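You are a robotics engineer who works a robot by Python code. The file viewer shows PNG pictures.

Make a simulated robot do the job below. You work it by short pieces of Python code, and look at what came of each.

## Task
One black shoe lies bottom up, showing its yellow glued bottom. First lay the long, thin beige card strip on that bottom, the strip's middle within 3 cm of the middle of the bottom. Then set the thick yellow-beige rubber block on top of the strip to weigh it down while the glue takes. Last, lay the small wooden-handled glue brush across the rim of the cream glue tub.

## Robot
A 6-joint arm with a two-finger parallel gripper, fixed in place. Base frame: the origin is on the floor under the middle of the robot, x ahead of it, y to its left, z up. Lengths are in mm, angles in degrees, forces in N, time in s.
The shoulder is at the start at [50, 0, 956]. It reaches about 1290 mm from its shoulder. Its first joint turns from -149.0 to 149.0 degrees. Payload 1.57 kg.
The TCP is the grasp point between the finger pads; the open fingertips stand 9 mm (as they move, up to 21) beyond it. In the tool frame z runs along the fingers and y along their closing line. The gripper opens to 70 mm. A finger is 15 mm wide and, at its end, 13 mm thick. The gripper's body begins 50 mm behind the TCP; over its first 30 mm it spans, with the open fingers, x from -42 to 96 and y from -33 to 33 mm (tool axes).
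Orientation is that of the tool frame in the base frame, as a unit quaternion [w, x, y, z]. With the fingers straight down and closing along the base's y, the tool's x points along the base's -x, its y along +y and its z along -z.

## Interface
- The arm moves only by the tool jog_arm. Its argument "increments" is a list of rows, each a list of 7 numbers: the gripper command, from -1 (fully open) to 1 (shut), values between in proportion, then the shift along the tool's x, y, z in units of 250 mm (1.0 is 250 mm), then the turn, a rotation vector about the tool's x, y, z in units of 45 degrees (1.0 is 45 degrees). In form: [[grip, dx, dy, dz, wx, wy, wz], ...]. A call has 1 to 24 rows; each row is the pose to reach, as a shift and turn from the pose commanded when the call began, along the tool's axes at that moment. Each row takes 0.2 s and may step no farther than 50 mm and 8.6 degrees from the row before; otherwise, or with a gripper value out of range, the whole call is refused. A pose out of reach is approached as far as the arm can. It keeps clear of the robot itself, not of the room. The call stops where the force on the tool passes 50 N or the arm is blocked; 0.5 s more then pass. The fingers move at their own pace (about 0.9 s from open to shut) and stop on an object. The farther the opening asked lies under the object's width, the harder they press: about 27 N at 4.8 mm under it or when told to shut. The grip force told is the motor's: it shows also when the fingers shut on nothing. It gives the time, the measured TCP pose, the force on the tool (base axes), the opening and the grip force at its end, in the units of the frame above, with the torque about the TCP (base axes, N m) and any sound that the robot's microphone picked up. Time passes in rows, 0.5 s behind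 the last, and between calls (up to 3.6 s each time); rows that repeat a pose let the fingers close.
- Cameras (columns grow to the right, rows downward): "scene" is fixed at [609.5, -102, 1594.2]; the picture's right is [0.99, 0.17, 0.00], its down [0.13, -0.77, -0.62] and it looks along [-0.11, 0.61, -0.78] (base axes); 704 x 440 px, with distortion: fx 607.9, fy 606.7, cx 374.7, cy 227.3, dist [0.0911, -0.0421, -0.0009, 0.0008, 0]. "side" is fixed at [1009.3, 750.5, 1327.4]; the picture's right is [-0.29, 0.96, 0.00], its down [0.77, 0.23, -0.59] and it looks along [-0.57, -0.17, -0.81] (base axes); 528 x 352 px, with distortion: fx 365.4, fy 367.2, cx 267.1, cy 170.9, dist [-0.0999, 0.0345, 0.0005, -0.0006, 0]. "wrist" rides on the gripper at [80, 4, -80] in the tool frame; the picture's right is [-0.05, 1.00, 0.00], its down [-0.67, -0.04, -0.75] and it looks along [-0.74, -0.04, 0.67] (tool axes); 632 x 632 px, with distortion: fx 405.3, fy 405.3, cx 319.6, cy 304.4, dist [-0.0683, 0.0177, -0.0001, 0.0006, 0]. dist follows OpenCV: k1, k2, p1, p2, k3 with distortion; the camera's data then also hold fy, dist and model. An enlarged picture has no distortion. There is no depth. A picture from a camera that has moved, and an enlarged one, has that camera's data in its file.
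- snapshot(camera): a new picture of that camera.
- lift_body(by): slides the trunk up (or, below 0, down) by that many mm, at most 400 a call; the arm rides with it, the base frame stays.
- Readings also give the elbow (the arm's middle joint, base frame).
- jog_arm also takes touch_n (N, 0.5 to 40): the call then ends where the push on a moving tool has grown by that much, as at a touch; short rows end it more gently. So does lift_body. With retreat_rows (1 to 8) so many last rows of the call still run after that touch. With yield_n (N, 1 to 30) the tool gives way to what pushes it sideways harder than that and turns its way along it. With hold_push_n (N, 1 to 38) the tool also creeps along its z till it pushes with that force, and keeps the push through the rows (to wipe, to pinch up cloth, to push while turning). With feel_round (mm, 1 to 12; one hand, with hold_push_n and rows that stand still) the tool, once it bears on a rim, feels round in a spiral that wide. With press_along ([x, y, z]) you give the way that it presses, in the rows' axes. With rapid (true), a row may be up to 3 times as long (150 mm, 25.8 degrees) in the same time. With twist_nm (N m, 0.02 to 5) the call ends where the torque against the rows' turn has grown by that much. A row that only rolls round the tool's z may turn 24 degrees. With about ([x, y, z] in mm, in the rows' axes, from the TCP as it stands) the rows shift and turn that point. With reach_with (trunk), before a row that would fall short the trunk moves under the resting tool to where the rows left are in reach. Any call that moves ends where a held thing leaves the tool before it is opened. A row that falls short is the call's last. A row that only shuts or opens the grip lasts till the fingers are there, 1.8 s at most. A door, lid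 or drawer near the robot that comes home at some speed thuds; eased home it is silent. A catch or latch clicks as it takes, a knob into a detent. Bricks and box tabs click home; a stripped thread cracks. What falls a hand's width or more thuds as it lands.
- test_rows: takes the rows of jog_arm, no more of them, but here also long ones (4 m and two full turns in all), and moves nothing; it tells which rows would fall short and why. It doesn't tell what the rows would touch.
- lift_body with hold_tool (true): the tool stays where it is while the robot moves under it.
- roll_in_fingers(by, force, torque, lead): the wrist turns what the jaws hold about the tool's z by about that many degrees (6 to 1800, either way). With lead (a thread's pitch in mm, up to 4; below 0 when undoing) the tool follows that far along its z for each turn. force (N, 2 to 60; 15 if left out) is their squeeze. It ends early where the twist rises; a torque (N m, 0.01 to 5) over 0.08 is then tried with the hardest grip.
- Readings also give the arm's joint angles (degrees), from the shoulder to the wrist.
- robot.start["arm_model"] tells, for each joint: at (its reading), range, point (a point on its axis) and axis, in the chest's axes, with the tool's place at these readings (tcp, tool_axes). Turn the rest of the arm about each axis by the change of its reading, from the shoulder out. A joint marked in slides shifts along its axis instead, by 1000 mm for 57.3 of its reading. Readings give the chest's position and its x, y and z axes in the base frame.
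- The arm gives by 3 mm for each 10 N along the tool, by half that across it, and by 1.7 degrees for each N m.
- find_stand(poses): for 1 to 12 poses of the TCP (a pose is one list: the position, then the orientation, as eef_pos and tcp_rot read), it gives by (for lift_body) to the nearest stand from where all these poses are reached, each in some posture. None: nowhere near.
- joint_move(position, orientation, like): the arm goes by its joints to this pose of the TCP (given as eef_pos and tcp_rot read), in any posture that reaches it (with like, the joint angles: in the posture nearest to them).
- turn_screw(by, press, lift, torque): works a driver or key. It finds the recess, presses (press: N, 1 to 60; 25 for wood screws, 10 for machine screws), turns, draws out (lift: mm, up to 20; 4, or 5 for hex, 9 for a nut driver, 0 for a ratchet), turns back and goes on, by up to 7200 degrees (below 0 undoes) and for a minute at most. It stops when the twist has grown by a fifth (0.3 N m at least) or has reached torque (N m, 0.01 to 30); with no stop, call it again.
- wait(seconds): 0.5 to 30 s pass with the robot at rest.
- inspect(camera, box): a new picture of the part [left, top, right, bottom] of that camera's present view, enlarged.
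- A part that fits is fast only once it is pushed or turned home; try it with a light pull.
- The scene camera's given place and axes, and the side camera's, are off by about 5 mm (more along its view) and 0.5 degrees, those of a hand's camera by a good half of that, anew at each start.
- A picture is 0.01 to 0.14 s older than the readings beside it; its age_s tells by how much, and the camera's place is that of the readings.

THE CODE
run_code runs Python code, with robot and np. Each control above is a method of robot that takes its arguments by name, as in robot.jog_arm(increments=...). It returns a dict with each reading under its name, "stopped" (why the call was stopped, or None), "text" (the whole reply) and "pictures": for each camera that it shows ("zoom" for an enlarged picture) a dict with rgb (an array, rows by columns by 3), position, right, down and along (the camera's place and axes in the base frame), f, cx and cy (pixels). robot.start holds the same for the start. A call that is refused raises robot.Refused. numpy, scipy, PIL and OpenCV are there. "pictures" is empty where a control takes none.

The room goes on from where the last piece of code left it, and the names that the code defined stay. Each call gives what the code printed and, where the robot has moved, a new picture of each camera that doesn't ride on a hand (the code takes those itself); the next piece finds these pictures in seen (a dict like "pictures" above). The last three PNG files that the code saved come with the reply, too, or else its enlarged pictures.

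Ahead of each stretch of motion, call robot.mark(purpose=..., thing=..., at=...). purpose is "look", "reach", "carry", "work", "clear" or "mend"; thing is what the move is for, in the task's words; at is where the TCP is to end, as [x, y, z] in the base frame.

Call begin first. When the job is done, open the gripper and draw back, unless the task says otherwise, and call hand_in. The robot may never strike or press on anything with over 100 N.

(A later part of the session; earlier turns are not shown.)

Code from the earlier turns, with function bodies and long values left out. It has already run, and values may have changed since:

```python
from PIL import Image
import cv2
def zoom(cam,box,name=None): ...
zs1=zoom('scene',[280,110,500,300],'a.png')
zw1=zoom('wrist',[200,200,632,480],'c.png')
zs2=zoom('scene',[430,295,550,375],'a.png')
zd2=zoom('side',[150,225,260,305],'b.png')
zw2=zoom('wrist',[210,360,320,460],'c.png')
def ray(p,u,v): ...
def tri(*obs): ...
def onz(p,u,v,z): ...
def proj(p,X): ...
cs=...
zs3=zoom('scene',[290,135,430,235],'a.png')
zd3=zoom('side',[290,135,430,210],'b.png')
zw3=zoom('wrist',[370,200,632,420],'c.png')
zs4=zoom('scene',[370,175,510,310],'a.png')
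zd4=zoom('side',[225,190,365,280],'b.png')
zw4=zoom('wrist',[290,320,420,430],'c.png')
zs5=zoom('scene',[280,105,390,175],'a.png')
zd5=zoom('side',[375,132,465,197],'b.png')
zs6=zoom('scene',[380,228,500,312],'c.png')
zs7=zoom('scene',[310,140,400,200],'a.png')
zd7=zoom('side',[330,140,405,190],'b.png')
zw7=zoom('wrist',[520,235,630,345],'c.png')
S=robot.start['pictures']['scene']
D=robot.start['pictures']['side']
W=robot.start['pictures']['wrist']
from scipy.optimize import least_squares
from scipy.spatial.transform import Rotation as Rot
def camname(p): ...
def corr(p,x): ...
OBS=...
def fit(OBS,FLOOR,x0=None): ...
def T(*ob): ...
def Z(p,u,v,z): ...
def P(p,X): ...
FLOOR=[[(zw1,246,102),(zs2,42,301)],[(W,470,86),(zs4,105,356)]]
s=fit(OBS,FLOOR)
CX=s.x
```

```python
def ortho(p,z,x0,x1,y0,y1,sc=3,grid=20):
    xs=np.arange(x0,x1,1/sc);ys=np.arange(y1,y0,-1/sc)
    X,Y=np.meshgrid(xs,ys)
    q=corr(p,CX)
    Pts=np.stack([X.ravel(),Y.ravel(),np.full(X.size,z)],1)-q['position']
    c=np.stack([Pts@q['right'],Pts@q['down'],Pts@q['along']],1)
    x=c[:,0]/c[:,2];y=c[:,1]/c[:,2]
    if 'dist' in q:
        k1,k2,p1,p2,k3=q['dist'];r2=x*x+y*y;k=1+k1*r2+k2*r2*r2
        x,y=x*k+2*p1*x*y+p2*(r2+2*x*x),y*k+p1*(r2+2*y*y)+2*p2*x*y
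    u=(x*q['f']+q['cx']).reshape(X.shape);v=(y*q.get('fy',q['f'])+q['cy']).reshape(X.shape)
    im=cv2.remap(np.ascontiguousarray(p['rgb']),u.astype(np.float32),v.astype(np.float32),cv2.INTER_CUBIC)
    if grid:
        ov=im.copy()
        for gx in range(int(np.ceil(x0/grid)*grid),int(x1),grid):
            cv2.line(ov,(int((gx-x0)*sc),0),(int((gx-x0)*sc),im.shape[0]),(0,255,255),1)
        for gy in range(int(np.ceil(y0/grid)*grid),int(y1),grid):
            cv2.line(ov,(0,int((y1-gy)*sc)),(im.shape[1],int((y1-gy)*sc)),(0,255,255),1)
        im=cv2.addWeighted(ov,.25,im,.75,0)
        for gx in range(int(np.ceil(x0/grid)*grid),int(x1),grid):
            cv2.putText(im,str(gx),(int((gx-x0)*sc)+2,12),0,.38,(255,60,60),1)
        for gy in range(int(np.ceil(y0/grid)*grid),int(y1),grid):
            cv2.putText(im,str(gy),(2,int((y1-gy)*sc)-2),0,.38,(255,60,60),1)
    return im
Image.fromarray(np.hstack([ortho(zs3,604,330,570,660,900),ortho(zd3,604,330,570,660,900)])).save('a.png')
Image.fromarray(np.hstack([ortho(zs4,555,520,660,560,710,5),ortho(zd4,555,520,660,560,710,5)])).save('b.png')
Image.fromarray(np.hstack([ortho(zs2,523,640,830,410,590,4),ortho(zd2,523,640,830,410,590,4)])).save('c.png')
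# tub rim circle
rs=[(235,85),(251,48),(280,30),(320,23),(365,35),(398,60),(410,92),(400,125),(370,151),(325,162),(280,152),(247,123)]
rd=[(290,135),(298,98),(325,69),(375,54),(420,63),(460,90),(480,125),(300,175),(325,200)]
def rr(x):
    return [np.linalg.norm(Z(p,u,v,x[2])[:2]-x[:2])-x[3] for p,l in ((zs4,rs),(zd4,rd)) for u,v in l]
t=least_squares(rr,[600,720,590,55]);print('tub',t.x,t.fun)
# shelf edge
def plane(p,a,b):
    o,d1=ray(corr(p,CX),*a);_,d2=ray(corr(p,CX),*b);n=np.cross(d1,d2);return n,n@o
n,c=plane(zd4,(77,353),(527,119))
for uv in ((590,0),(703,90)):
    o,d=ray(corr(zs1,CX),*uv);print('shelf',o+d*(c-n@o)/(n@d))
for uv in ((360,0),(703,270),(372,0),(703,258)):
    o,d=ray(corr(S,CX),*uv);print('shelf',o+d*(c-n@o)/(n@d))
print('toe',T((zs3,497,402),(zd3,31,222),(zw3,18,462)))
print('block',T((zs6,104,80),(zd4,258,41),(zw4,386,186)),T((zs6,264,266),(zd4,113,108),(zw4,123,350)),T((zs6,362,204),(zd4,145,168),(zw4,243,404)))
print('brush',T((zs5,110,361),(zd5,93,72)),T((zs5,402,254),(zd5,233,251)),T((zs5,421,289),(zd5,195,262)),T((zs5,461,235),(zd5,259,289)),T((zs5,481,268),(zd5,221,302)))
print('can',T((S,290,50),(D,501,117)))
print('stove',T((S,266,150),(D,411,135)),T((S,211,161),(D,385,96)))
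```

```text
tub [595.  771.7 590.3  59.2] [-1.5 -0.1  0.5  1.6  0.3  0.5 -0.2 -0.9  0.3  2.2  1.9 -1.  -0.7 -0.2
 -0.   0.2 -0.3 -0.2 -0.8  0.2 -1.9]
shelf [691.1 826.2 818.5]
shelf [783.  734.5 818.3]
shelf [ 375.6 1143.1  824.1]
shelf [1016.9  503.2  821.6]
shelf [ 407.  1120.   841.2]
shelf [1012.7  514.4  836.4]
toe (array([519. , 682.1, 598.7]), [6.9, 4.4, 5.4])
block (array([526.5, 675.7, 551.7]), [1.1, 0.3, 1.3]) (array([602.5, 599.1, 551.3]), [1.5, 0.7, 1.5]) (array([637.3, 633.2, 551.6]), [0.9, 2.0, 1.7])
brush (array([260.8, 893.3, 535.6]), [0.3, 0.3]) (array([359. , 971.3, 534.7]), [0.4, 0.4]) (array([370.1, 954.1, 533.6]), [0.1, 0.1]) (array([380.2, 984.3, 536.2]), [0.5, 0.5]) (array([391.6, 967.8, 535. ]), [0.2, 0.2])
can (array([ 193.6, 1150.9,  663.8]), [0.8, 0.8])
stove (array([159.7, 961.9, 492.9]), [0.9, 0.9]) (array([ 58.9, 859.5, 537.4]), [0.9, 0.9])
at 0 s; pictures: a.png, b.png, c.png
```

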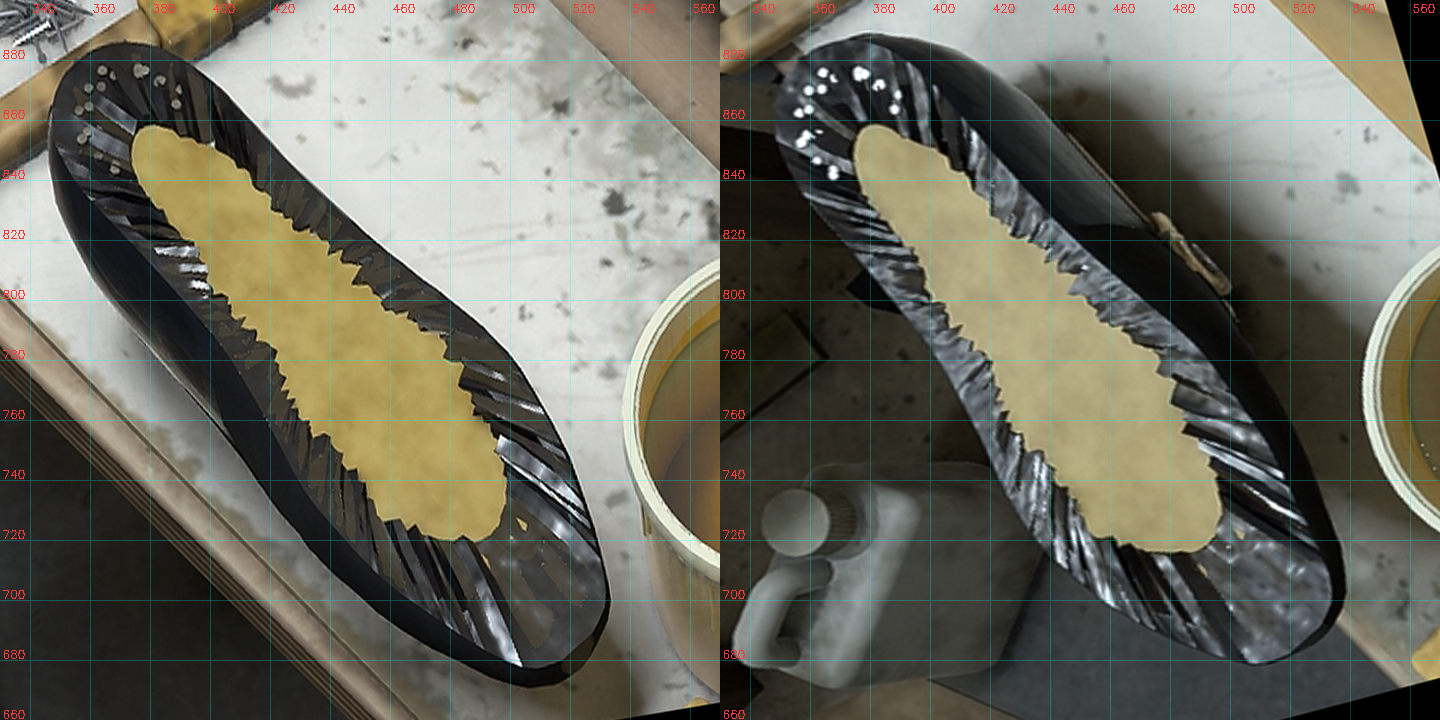

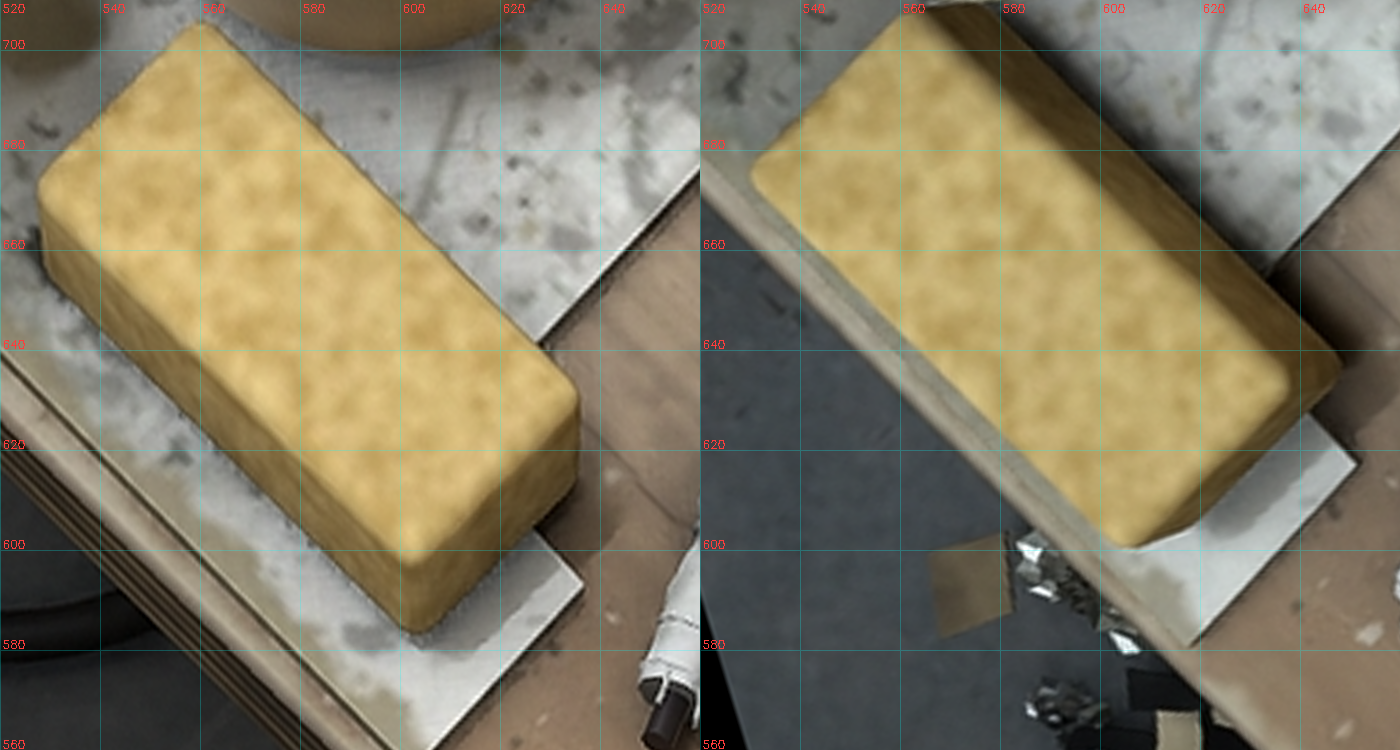

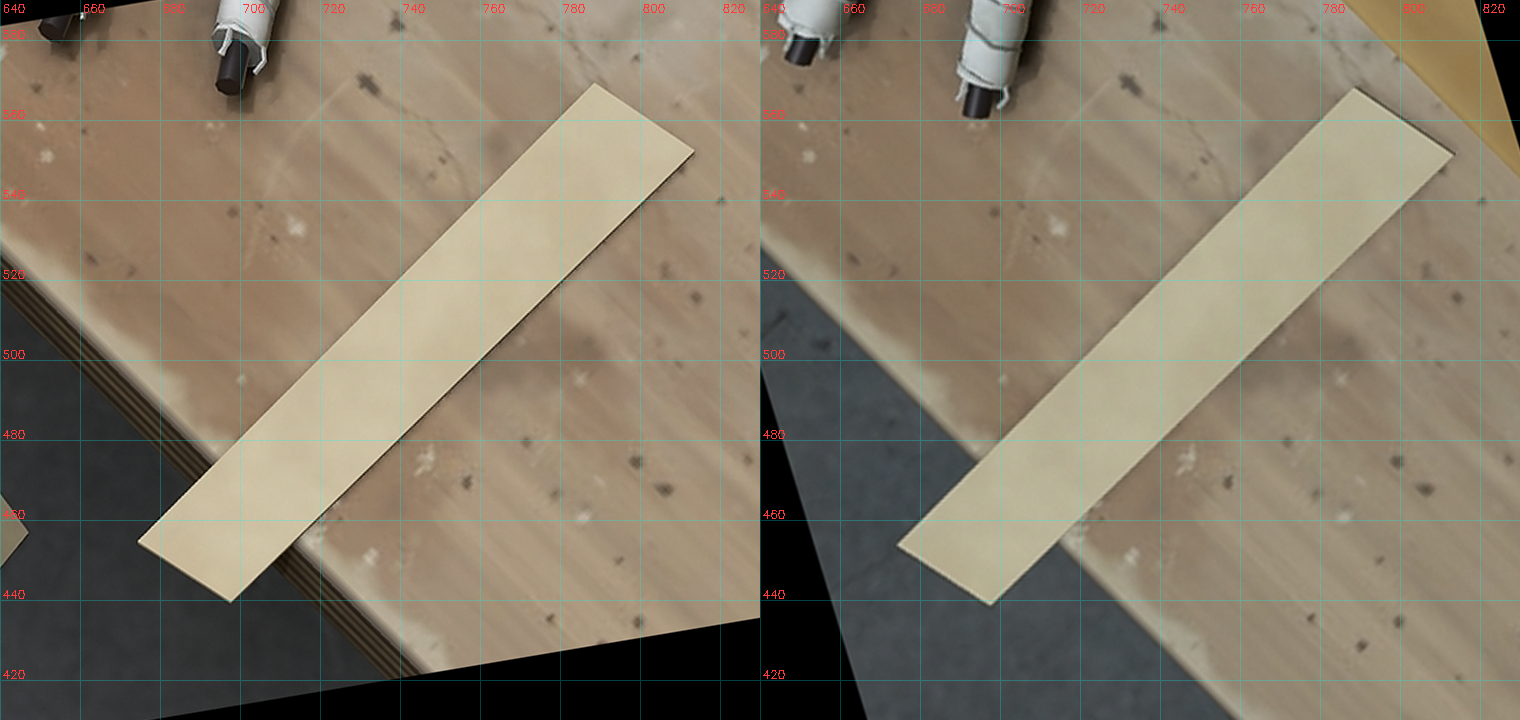

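```python
ST=dict(robot.start)
GR=[-1.0]
def g_of(op): return float(np.clip(1-2*op/70,-1,1))
def Rof(q): return Rot.from_quat([q[1],q[2],q[3],q[0]]).as_matrix()
def Rpsi(psi): return Rot.from_euler('z',psi,degrees=True).as_matrix()@np.diag([-1.,1,-1])
def uv(u,v): return np.array([(u-v),(u+v)])/np.sqrt(2)
def touv(p): return np.array([p[0]+p[1],p[1]-p[0]])/np.sqrt(2)
def upd(r):
    ST.update(r)
    R=Rof(r['tcp_rot'])
    print('stop',r['stopped'],'pos',r['eef_pos'],'uv',touv(r['eef_pos']),'psi %.1f'%np.degrees(np.arctan2(-R[1,0],-R[0,0])),'tilt %.2f'%np.degrees(np.arccos(min(1,-R[2,2]))),'F',r['contact_force'],'op',r['opening'],'gf',r['gripper_force'],'t',r['clock'])
    return r
def rows_to(xy,psi,op=None,step=45,via=None,nmin=2):
    p0=np.array(ST['eef_pos'],float);R0=Rof(ST['tcp_rot'])
    psi0=np.degrees(np.arctan2(-R0[1,0],-R0[0,0]));R0=Rpsi(psi0)
    dpsi=(psi-psi0+180)%360-180
    d=np.array([xy[0]-p0[0],xy[1]-p0[1],0])
    c=d/2 if via is None else np.array([via[0]-p0[0],via[1]-p0[1],0])
    L=np.linalg.norm(c)+np.linalg.norm(d-c)
    n=int(min(24,max(nmin,np.ceil(1.5*L/step),np.ceil(1.5*abs(dpsi)/8.2))))
    g0=GR[0];g1=g0 if op is None else g_of(op)
    rows=[]
    for i in range(1,n+1):
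        t=i/n;s=t*t*(3-2*t)
        q=2*s*(1-s)*c+s*s*d
        rows.append([g1]+list(R0.T@q/250)+[0,0,-dpsi*s/45])
    return [[float(a) for a in r] for r in rows]
def move(xy,psi,op=None,step=45,via=None,nmin=2,**kw):
    rows=rows_to(xy,psi,op,step,via,nmin)
    r=robot.jog_arm(increments=rows,**kw);GR[0]=rows[-1][0]
    return upd(r)
def toz(z,**kw): return upd(robot.lift_body(by=float(z-ST['eef_pos'][2]),**kw))
def grip(op,n=1):
    GR[0]=g_of(op);return upd(robot.jog_arm(increments=[[GR[0],0,0,0,0,0,0]]*n))
def wrist(name='w.png'):
    p=robot.snapshot(camera='wrist')['pictures']['wrist'];Image.fromarray(p['rgb']).save(name);return p
G=uv(814.5,-169.5);print(G)
tt=robot.test_rows(increments=rows_to(G,44.7,44))['text'];print(tt)
if 'every row' in tt:
    robot.mark(purpose='reach',thing='beige card strip',at=[float(G[0]),float(G[1]),538.0])
    move(G,44.7,44)
    toz(575)
    w1=wrist()
    zw9=zoom('wrist',[190,130,450,390],'a.png')
```

```text
[695.8 456.1]
every row is in reach
stop None pos [431.7, 546.3, 771.0] uv [691.6  81. ] psi 21.6 tilt 0.16 F [0.4, 0.1, -0.3] op 43.6 gf 0.1 t 2.5
stop None pos [430.5, 545.8, 573.8] uv [690.3  81.5] psi 21.6 tilt 0.11 F [0.2, 0.3, -0.3] op 43.6 gf 0.1 t 5.1
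at 5 s; pictures: scene, side, w.png, a.png
```

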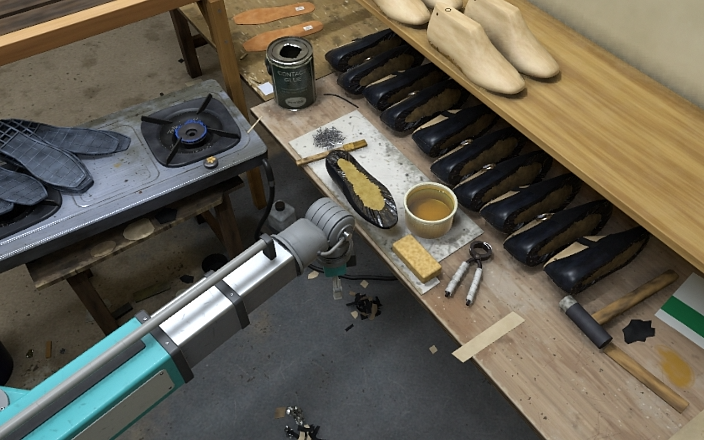

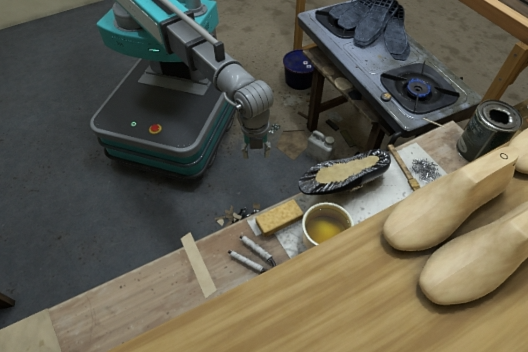

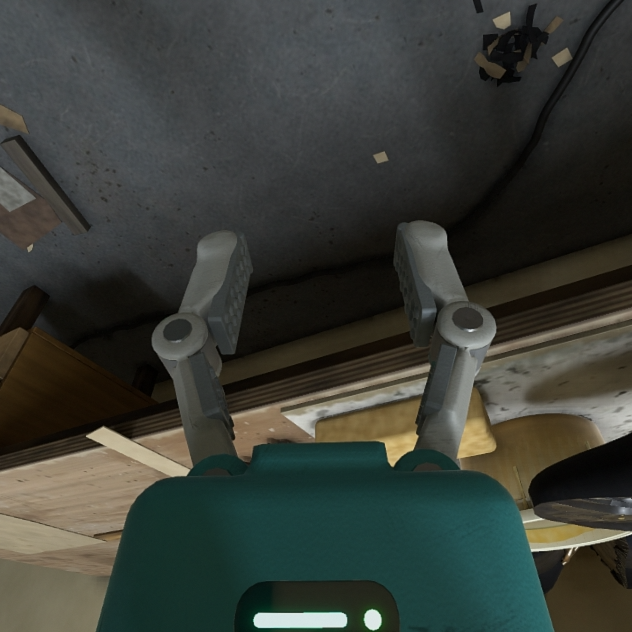

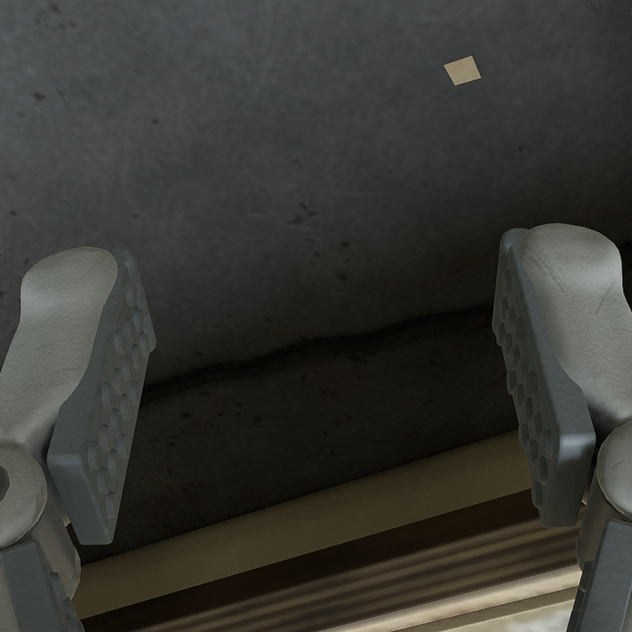

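```python
LAST=[None]
def move(xy,psi,op=None,step=28,via=None,nmin=2,**kw):
    rows=rows_to(xy,psi,op,step,via,nmin)
    r=robot.jog_arm(increments=rows,**kw);GR[0]=rows[-1][0];LAST[0]=r
    upd(r)
    if np.linalg.norm(np.array(r['eef_pos'][:2])-np.array(xy))>4:
        print(len(rows),r['text']);raise RuntimeError('did not arrive')
    return r
print(robot.test_rows(increments=rows_to(G,44.7,44,28))['text'])
robot.mark(purpose='reach',thing='beige card strip',at=[float(G[0]),float(G[1]),538.0])
r=move(G,44.7,44);print(r['text'])
w2=wrist()
zw10=zoom('wrist',[190,100,450,360],'a.png')
```

```text
every row is in reach
stop None pos [695.6, 456.0, 574.0] uv [ 814.3 -169.4] psi 44.4 tilt 0.26 F [-1.2, -0.8, 0.3] op 43.6 gf 0.1 t 8.6
clock: 8.6
eef_pos: [695.6, 456.0, 574.0]
tcp_rot: [0.001, -0.378, 0.926, -0.002]
contact_force: [-1.2, -0.8, 0.3]
wrist_torque: [-0.01, -0.04, 0.0]
opening: 43.6
gripper_force: 0.1
joint angles: [-35.3, 0.0, 8.9, 8.9, -0.2, -89.9, -9.1]
elbow: [612.8, 401.8, 763.2]
joints allow a turn about the tool's z of: [180.0, -160.0]
trunk travel left (down, up): [-255.0, 715.0]
chest position: [-0.2, -0.0, 760.2]
chest axes: [[1.0, 0.0, -0.0001], [0.0, 1.0, -0.0001], [0.0001, 0.0001, 1.0]]
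at 9 s; pictures: scene, side, w.png, a.png
```

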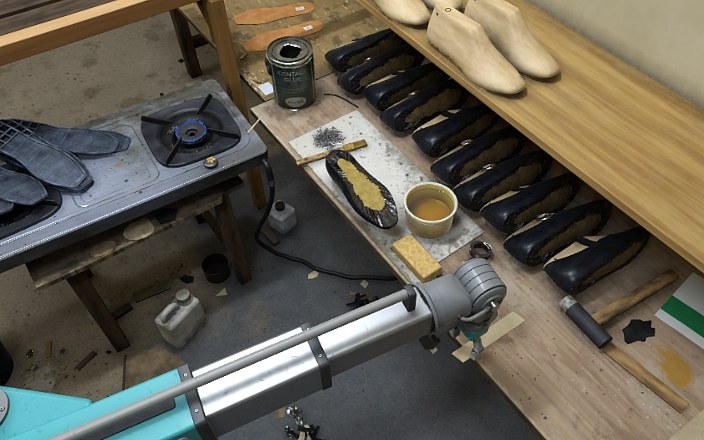

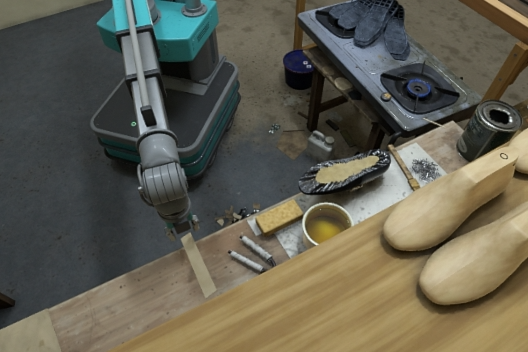

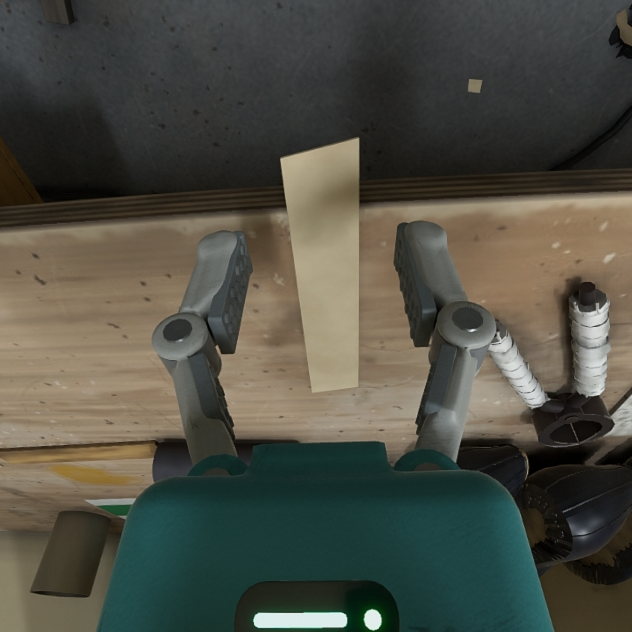

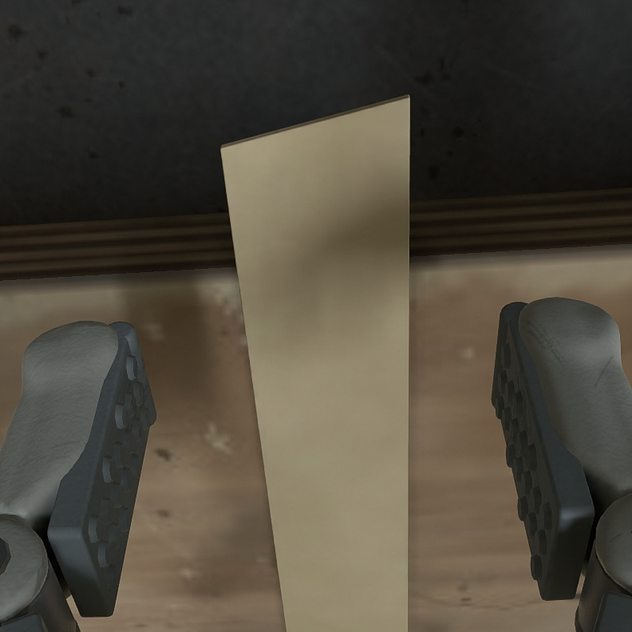

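```python
OBS[0].append((zw10,409.5,98));OBS[1].append((zw10,221,149));OBS[2].append((w2,312,392));OBS[3].append((w2,358,387))
FLOOR[0]+= [(zw9,462,70),(w2,475,86)];FLOOR[1]+=[(w1,561,56)]
s=fit(OBS,FLOOR,CX);CX=s.x
np.set_printoptions(precision=2,suppress=True)
print(CX.reshape(3,6),s.cost)
np.set_printoptions(precision=1,suppress=True)
for ob in OBS[:5]+OBS[8:10]+FLOOR: X,e=T(*ob);print(X,touv(X),e)
for a in ((409.5,98),(221,149),(409,260),(237,270),(408,630),(286,630),(100,276),(500,253)):
    print(a,touv(Z(zw10,*a,523.3)))
def tool_on(p,u,v,axis,val,st=None):
    st=st or ST
    o,d=ray(corr(p,CX),u,v);R=Rof(st['tcp_rot']);o=R.T@(o-np.array(st['eef_pos']));d=R.T@d
    return o+d*(val-o[axis])/d[axis]
for a in ((134,324),(157,420),(82,533),(113,615)): print('L',tool_on(zw10,*a,1,-21.8))
for a in ((501,306),(492,403),(560,512),(543,599)): print('R',tool_on(zw10,*a,1,21.8))
zd9=zoom('side',[140,190,230,255],'a.png')
zs9=zoom('scene',[430,315,520,375],'b.png')
c=np.array(ST['eef_pos']);R=Rof(ST['tcp_rot'])
for p in (zd9,zs9):
    print(P(p,[c+R@[0,y,z] for y in (-22,22) for z in (15,20)]))
```

```text
[[ 2.94 -3.28 -3.15 -0.14  0.41  0.27]
 [ 2.6  -1.24  1.26 -0.   -0.23 -0.12]
 [-0.93  1.89 -1.45  0.09 -0.29  0.08]] 34.09722976165199
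[673.8 453.1 524.5] [ 796.9 -156. ] [0.1, 0.1, 0.2, 0.1]
[697.3 437.9 525. ] [ 802.7 -183.4] [0.2, 0.4, 0.3, 0.1]
[812.9 550.4 524.2] [ 964.  -185.6] [0.3, 0.3, 0.3, 0.3]
[788.1 567.2 524.2] [ 958.3 -156.2] [0.2, 0.2, 0.4, 0.2]
[602.  573.5 526.2] [831.3 -20.2] [0.6, 0.5, 0.3]
[356.5 861.5 605.7] [861.3 357.1] [0.2, 0.3, 0.1]
[359.7 869.2 605.3] [869.  360.3] [0.1, 0.2, 0.2]
[651.5 727.8  -0.1] [975.3  54. ] [0.5, 0.3, 0.8, 0.4]
[416.5 915.1  -0.1] [941.6 352.5] [1.7, 0.5, 2.0]
(409.5, 98) [ 797.6 -156. ]
(221, 149) [ 803.5 -183.6]
(409, 260) [ 824.4 -156. ]
(237, 270) [ 824.5 -183.9]
(408, 630) [ 930.  -155.8]
(286, 630) [ 928.2 -185.4]
(100, 276) [ 824.2 -206.5]
(500, 253) [ 824.  -141.5]
L [ 10.3 -21.8  10.6]
L [ -5.1 -21.8  10.3]
L [ 12.7 -21.8 -23.8]
L [ -0.8 -21.8 -23.7]
R [10.1 21.8 11.1]
R [-4.6 21.8 10.4]
R [ 15.7  21.8 -26. ]
R [  2.9  21.8 -26.1]
[[217.5 256.8]
 [219.8 262. ]
 [314.3 214.2]
 [316.1 219.5]]
[[335.9 289.5]
 [333.5 298.5]
 [224.4 162.6]
 [222.4 171.9]]
at 9 s; pictures: a.png, b.png
```

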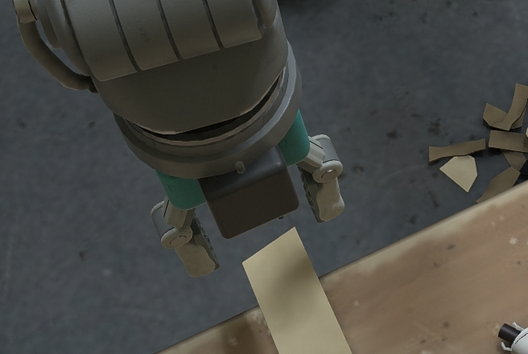

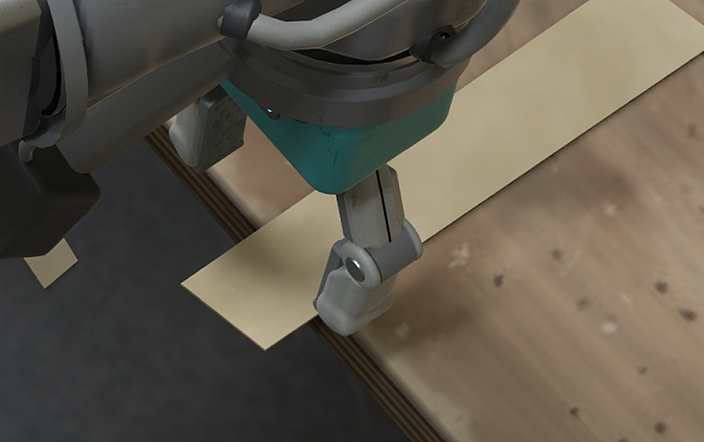

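```python
G=uv(812.3,-169.7)
robot.mark(purpose='reach',thing='beige card strip',at=[float(G[0]),float(G[1]),537.5])
move(G,44.6,nmin=1)
r=toz(537.5,touch_n=5);print(r['text'])
w3=wrist()
zw11=zoom('wrist',[190,140,450,400],'a.png')
zs10=zoom('scene',[430,325,510,380],'b.png')
```

```text
stop None pos [694.6, 454.3, 574.2] uv [ 812.4 -169.9] psi 44.8 tilt 0.26 F [0.7, 0.1, -0.4] op 43.6 gf 0.0 t 9.2
stop None pos [694.2, 455.2, 537.2] uv [ 812.7 -169. ] psi 44.8 tilt 0.26 F [-0.4, -0.6, 0.5] op 43.6 gf 0.2 t 12.2
clock: 12.2
eef_pos: [694.2, 455.2, 537.2]
tcp_rot: [0.002, -0.381, 0.924, -0.001]
contact_force: [-0.4, -0.6, 0.5]
wrist_torque: [-0.02, 0.01, 0.0]
opening: 43.6
gripper_force: 0.2
joint angles: [-35.3, 0.0, 8.8, 8.8, -0.2, -89.9, -9.6]
elbow: [610.6, 398.4, 724.4]
trunk travel left (down, up): [-219.0, 751.0]
chest position: [-0.4, 0.8, 723.7]
chest axes: [[1.0, 0.0, -0.0001], [0.0, 1.0, -0.0001], [0.0001, 0.0001, 1.0]]
at 12 s; pictures: scene, side, w.png, a.png, b.png
```

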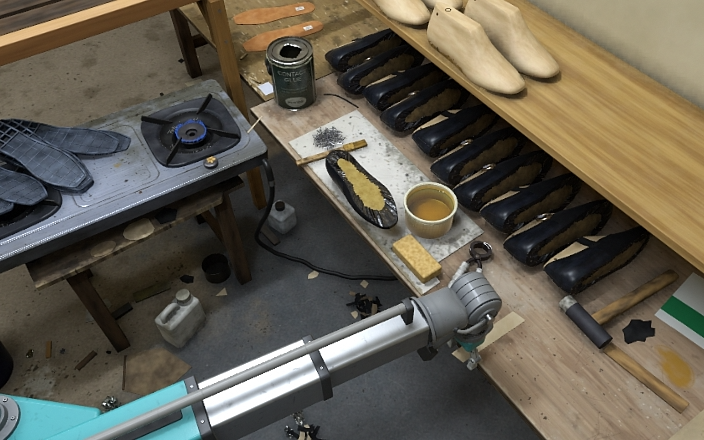

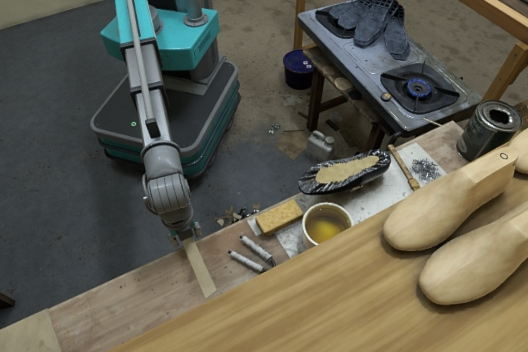

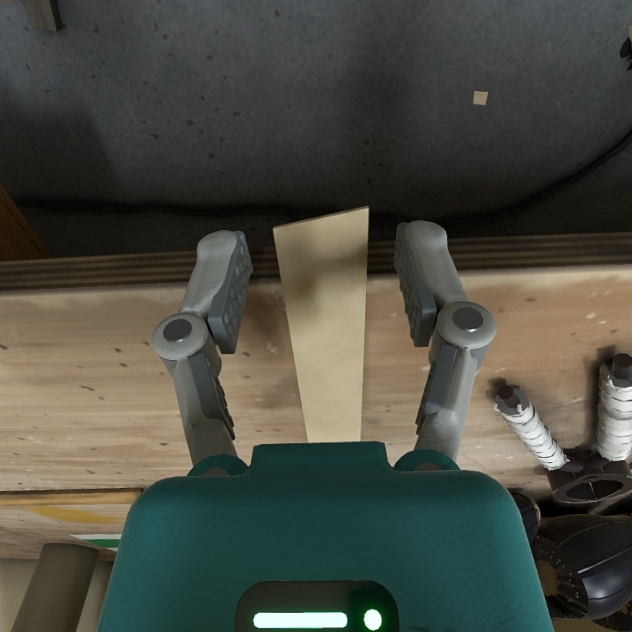

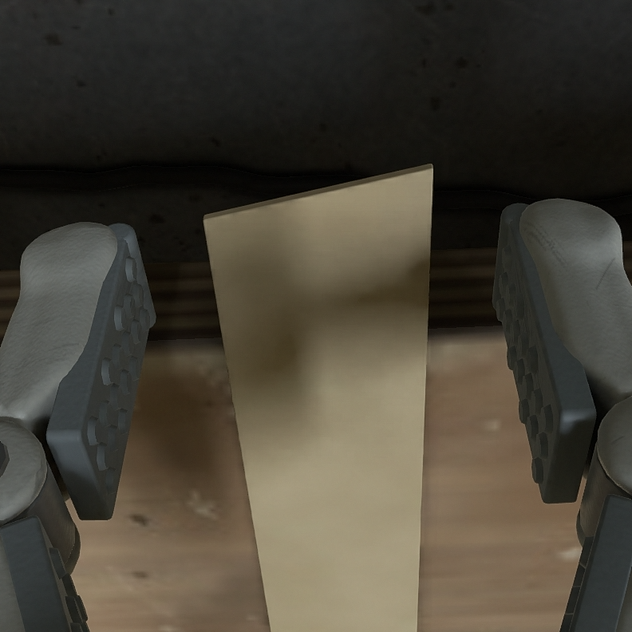

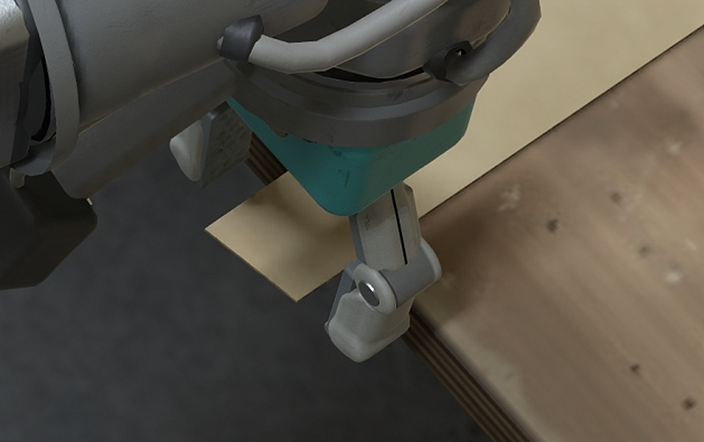

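```python
r=grip(24.8,2);print(r['text'])
w4=wrist()
zw12=zoom('wrist',[190,140,450,400],'a.png')
zs11=zoom('scene',[430,305,540,380],'b.png')
```

```text
stop None pos [694.3, 455.2, 537.2] uv [ 812.8 -169.1] psi 44.8 tilt 0.26 F [-0.4, -0.1, 1.5] op 27.6 gf 10.5 t 13.6
clock: 13.6
eef_pos: [694.3, 455.2, 537.2]
tcp_rot: [0.002, -0.381, 0.924, -0.001]
contact_force: [-0.4, -0.1, 1.5]
mean force: [-0.19, 0.08, -0.32]
wrist_torque: [0.0, -0.01, -0.03]
opening: 27.6
gripper_force: 10.5
joint angles: [-35.3, 0.0, 8.8, 8.8, -0.2, -89.9, -9.6]
elbow: [610.6, 398.4, 724.4]
joints allow a turn about the tool's z of: [180.0, -160.0]
trunk travel left (down, up): [-219.0, 751.0]
chest position: [-0.4, 0.7, 723.7]
chest axes: [[1.0, 0.0, -0.0001], [0.0, 1.0, -0.0001], [0.0001, 0.0001, 1.0]]
at 14 s; pictures: scene, side, w.png, a.png, b.png
```

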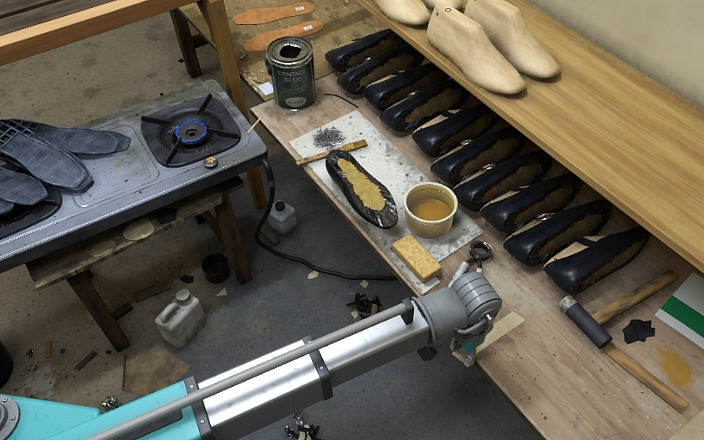

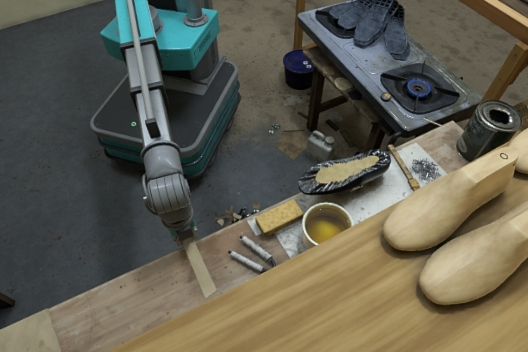

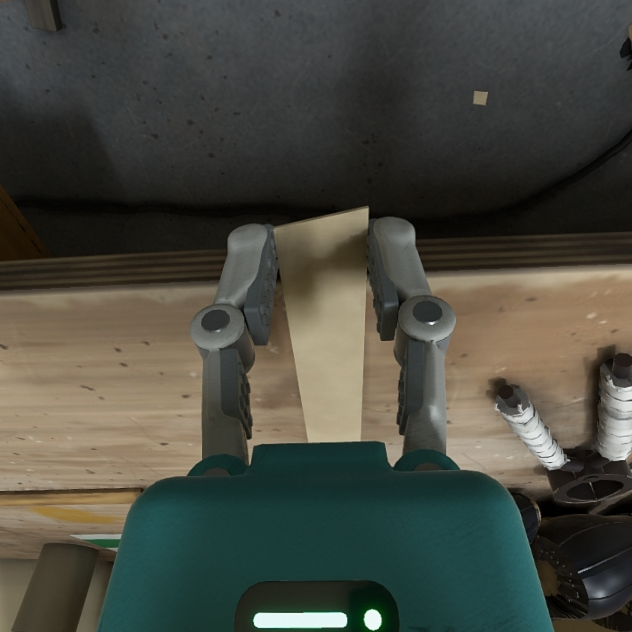

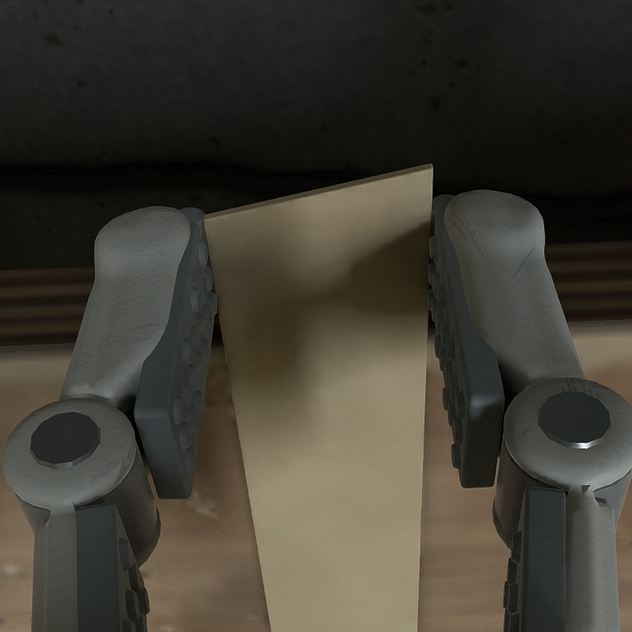

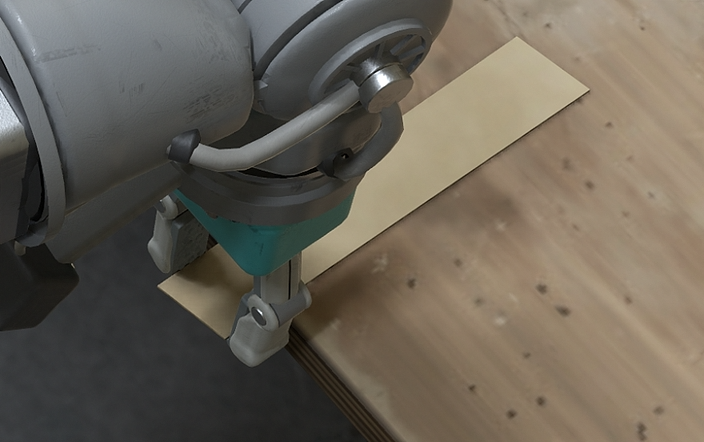

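```python
robot.mark(purpose='carry',thing='beige card strip',at=[479.0,733.0,630.0])
r=toz(562)
w5=wrist()
zw13=zoom('wrist',[190,140,450,400],'a.png')
zs12=zoom('scene',[430,305,540,380],'b.png')
```

```text
stop None pos [695.1, 453.9, 562.4] uv [ 812.5 -170.6] psi 44.8 tilt 0.16 F [0.7, 0.4, 0.7] op 27.6 gf 10.5 t 14.5
at 15 s; pictures: scene, side, w.png, a.png, b.png
```

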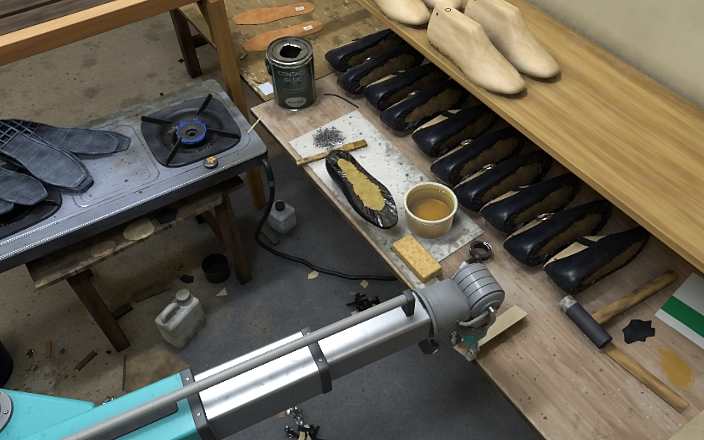

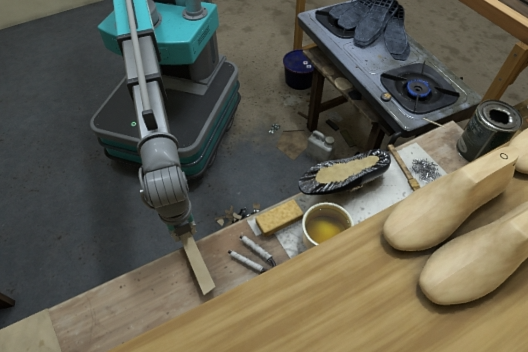

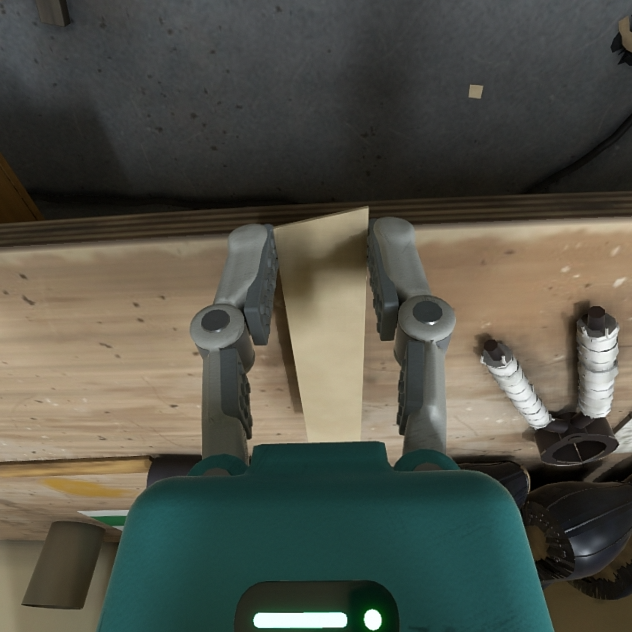

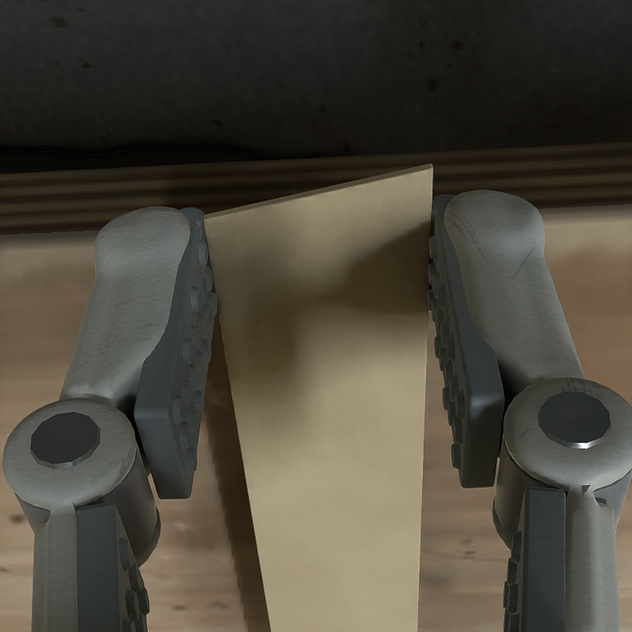

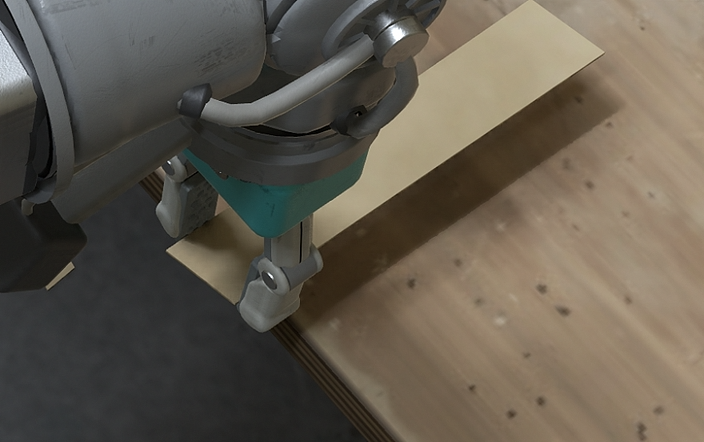

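```python
C=np.array([436.5,784.]);PS=129.3
e=np.array([np.cos(np.radians(PS)),np.sin(np.radians(PS))])
Q=C-68*e
robot.mark(purpose='carry',thing='beige card strip',at=[float(Q[0]),float(Q[1]),630.0])
toz(655)
move(Q,PS,step=25)
w6=wrist()
zd13=zoom('side',[270,100,430,210],'a.png')
zs13=zoom('scene',[300,120,450,240],'b.png')
```

```text
stop None pos [694.5, 453.9, 654.2] uv [ 812.  -170.1] psi 44.8 tilt 0.16 F [-0.3, 0.1, 0.3] op 27.6 gf 9.7 t 16.1
stop None pos [478.7, 733.0, 654.1] uv [856.8 179.8] psi 129.3 tilt 0.11 F [0.5, 0.4, -0.2] op 27.6 gf 9.8 t 20.9
at 21 s; pictures: scene, side, w.png, a.png, b.png
```

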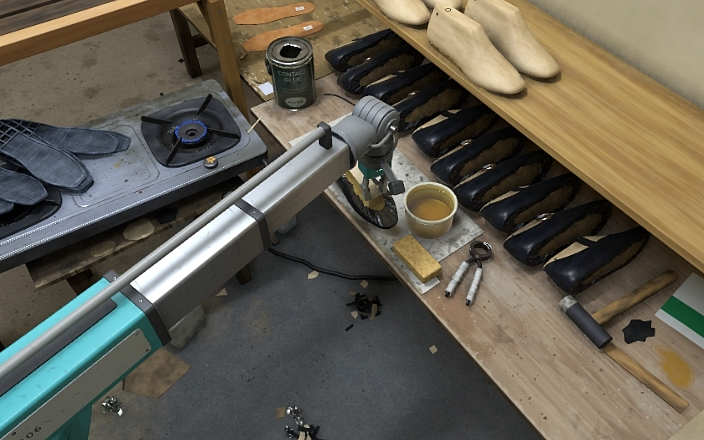

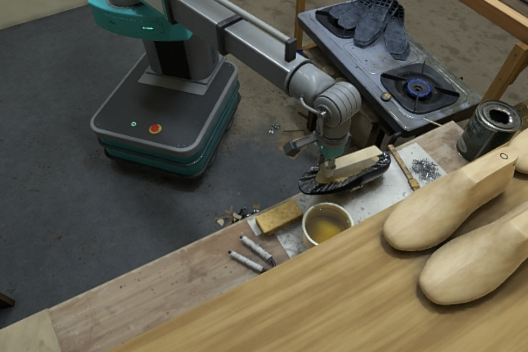

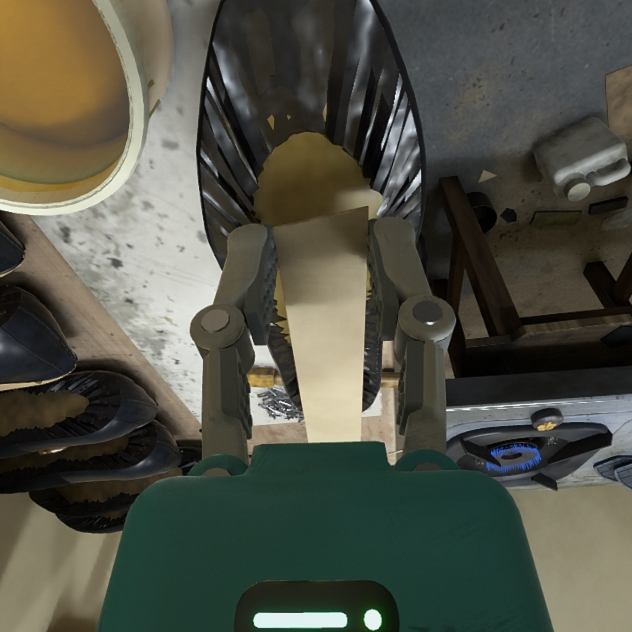

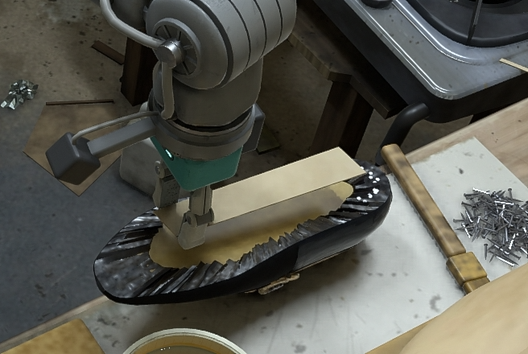

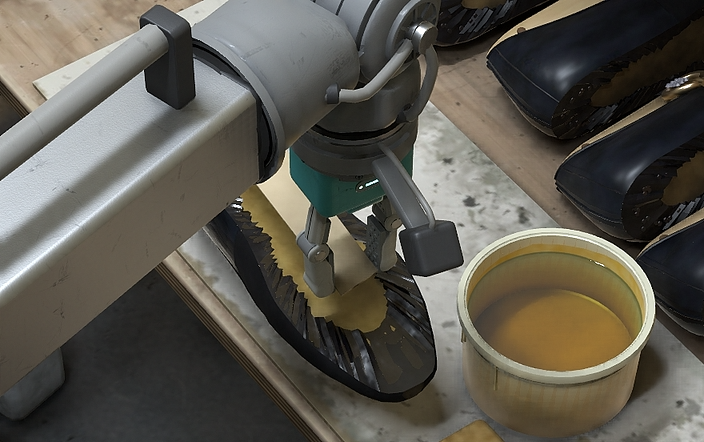

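```python
print(T((w6,270,122),(zs3,467,327)),T((w6,325,111),(zs3,437,344)))
def ymask(im):
    f=im.astype(float);return cv2.GaussianBlur(((f[...,0]-f[...,2]>35)&(f[...,0]>110)).astype(np.float32),(0,0),1.5)
for s_ in (-75,-55,-35,-15,5,25,45,65,80):
    c=C+s_*e;best=[]
    for z in np.arange(600,616,.5):
        a=ymask(ortho(zs3,z,c[0]-32,c[0]+32,c[1]-32,c[1]+32,2,0));b=ymask(ortho(zd3,z,c[0]-32,c[0]+32,c[1]-32,c[1]+32,2,0))
        yy,xx=np.mgrid[:a.shape[0],:a.shape[1]];m=np.abs((xx/2-32)*e[0]+(32-yy/2)*e[1])<12
        best.append((np.sum(((a-b)**2)[m]),z))
    print(s_,min(best))
im=ortho(zs3,609,330,570,660,900)
c=np.array(ST['eef_pos'][:2]);n=np.array([-e[1],e[0]])
pts=[c+a*e+b*n for a,b in ((-15.5,13.8),(-9.5,-13.8),(151,-16),(146,13.5))]
cv2.polylines(im,[np.array([[(p[0]-330)*3,(900-p[1])*3] for p in pts],np.int32)],True,(255,0,0),1)
Image.fromarray(np.hstack([im,ortho(w6,609,330,570,660,900)])).save('a.png')
```

```text
(array([505.5, 724. , 605.5]), [1.5, 1.5]) (array([493. , 711. , 605.3]), [1.6, 1.6])
-75 (np.float32(62.650738), np.float64(610.5))
-55 (np.float32(35.9589), np.float64(611.0))
-35 (np.float32(33.74581), np.float64(610.5))
-15 (np.float32(46.42689), np.float64(609.5))
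5 (np.float32(32.41075), np.float64(608.5))
25 (np.float32(40.558857), np.float64(608.0))
45 (np.float32(38.38983), np.float64(607.0))
65 (np.float32(24.415693), np.float64(606.0))
80 (np.float32(32.142975), np.float64(605.5))
at 21 s; pictures: a.png
```

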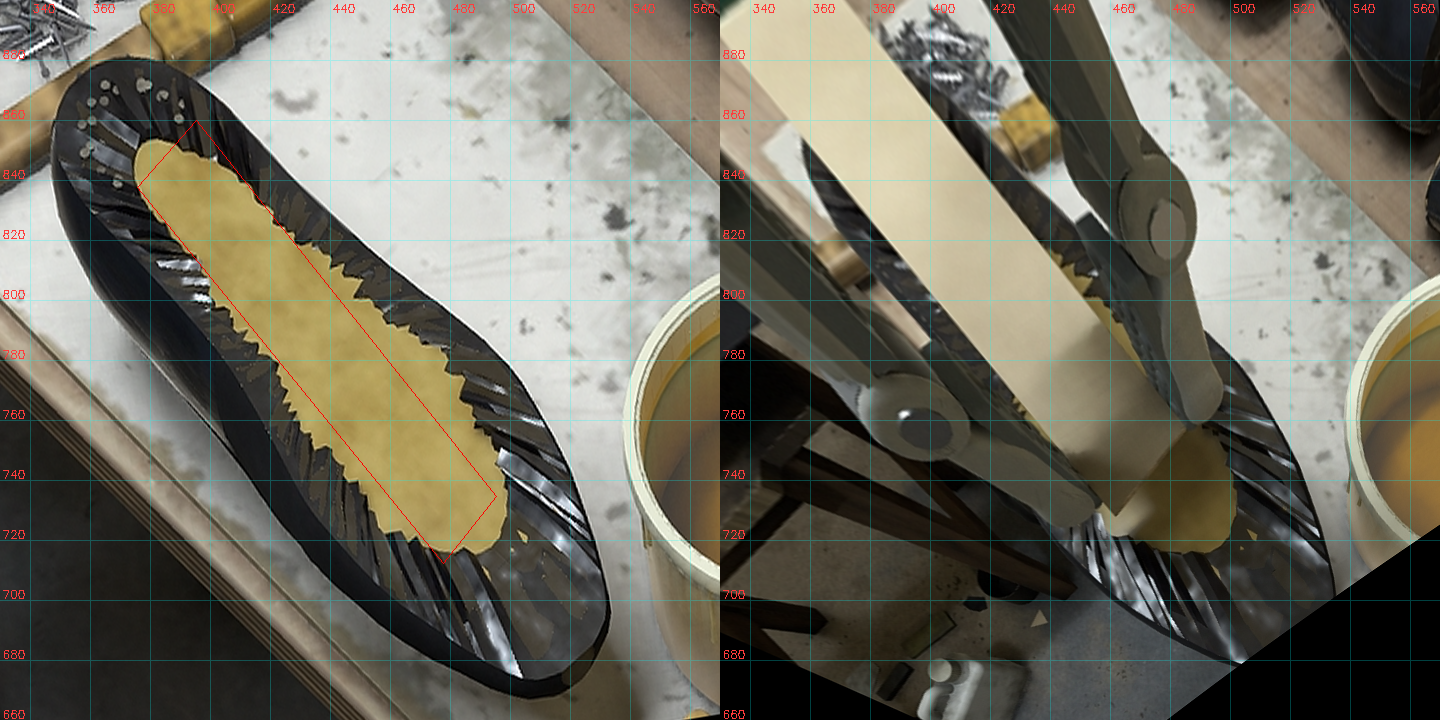

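```python
r=toz(631,touch_n=3)
w7=wrist()
zd14=zoom('side',[290,125,410,205],'a.png')
zs14=zoom('scene',[320,160,420,235],'b.png')
print(T((w6,270,122),(zs3,467,327)))
```

```text
stop None pos [481.1, 732.7, 632.5] uv [858.3 177.9] psi 129.3 tilt 0.11 F [-0.3, -1.4, 0.9] op 27.6 gf 10.1 t 22.9
(array([505.5, 724. , 605.5]), [1.5, 1.5])
at 23 s; pictures: scene, side, w.png, a.png, b.png
```

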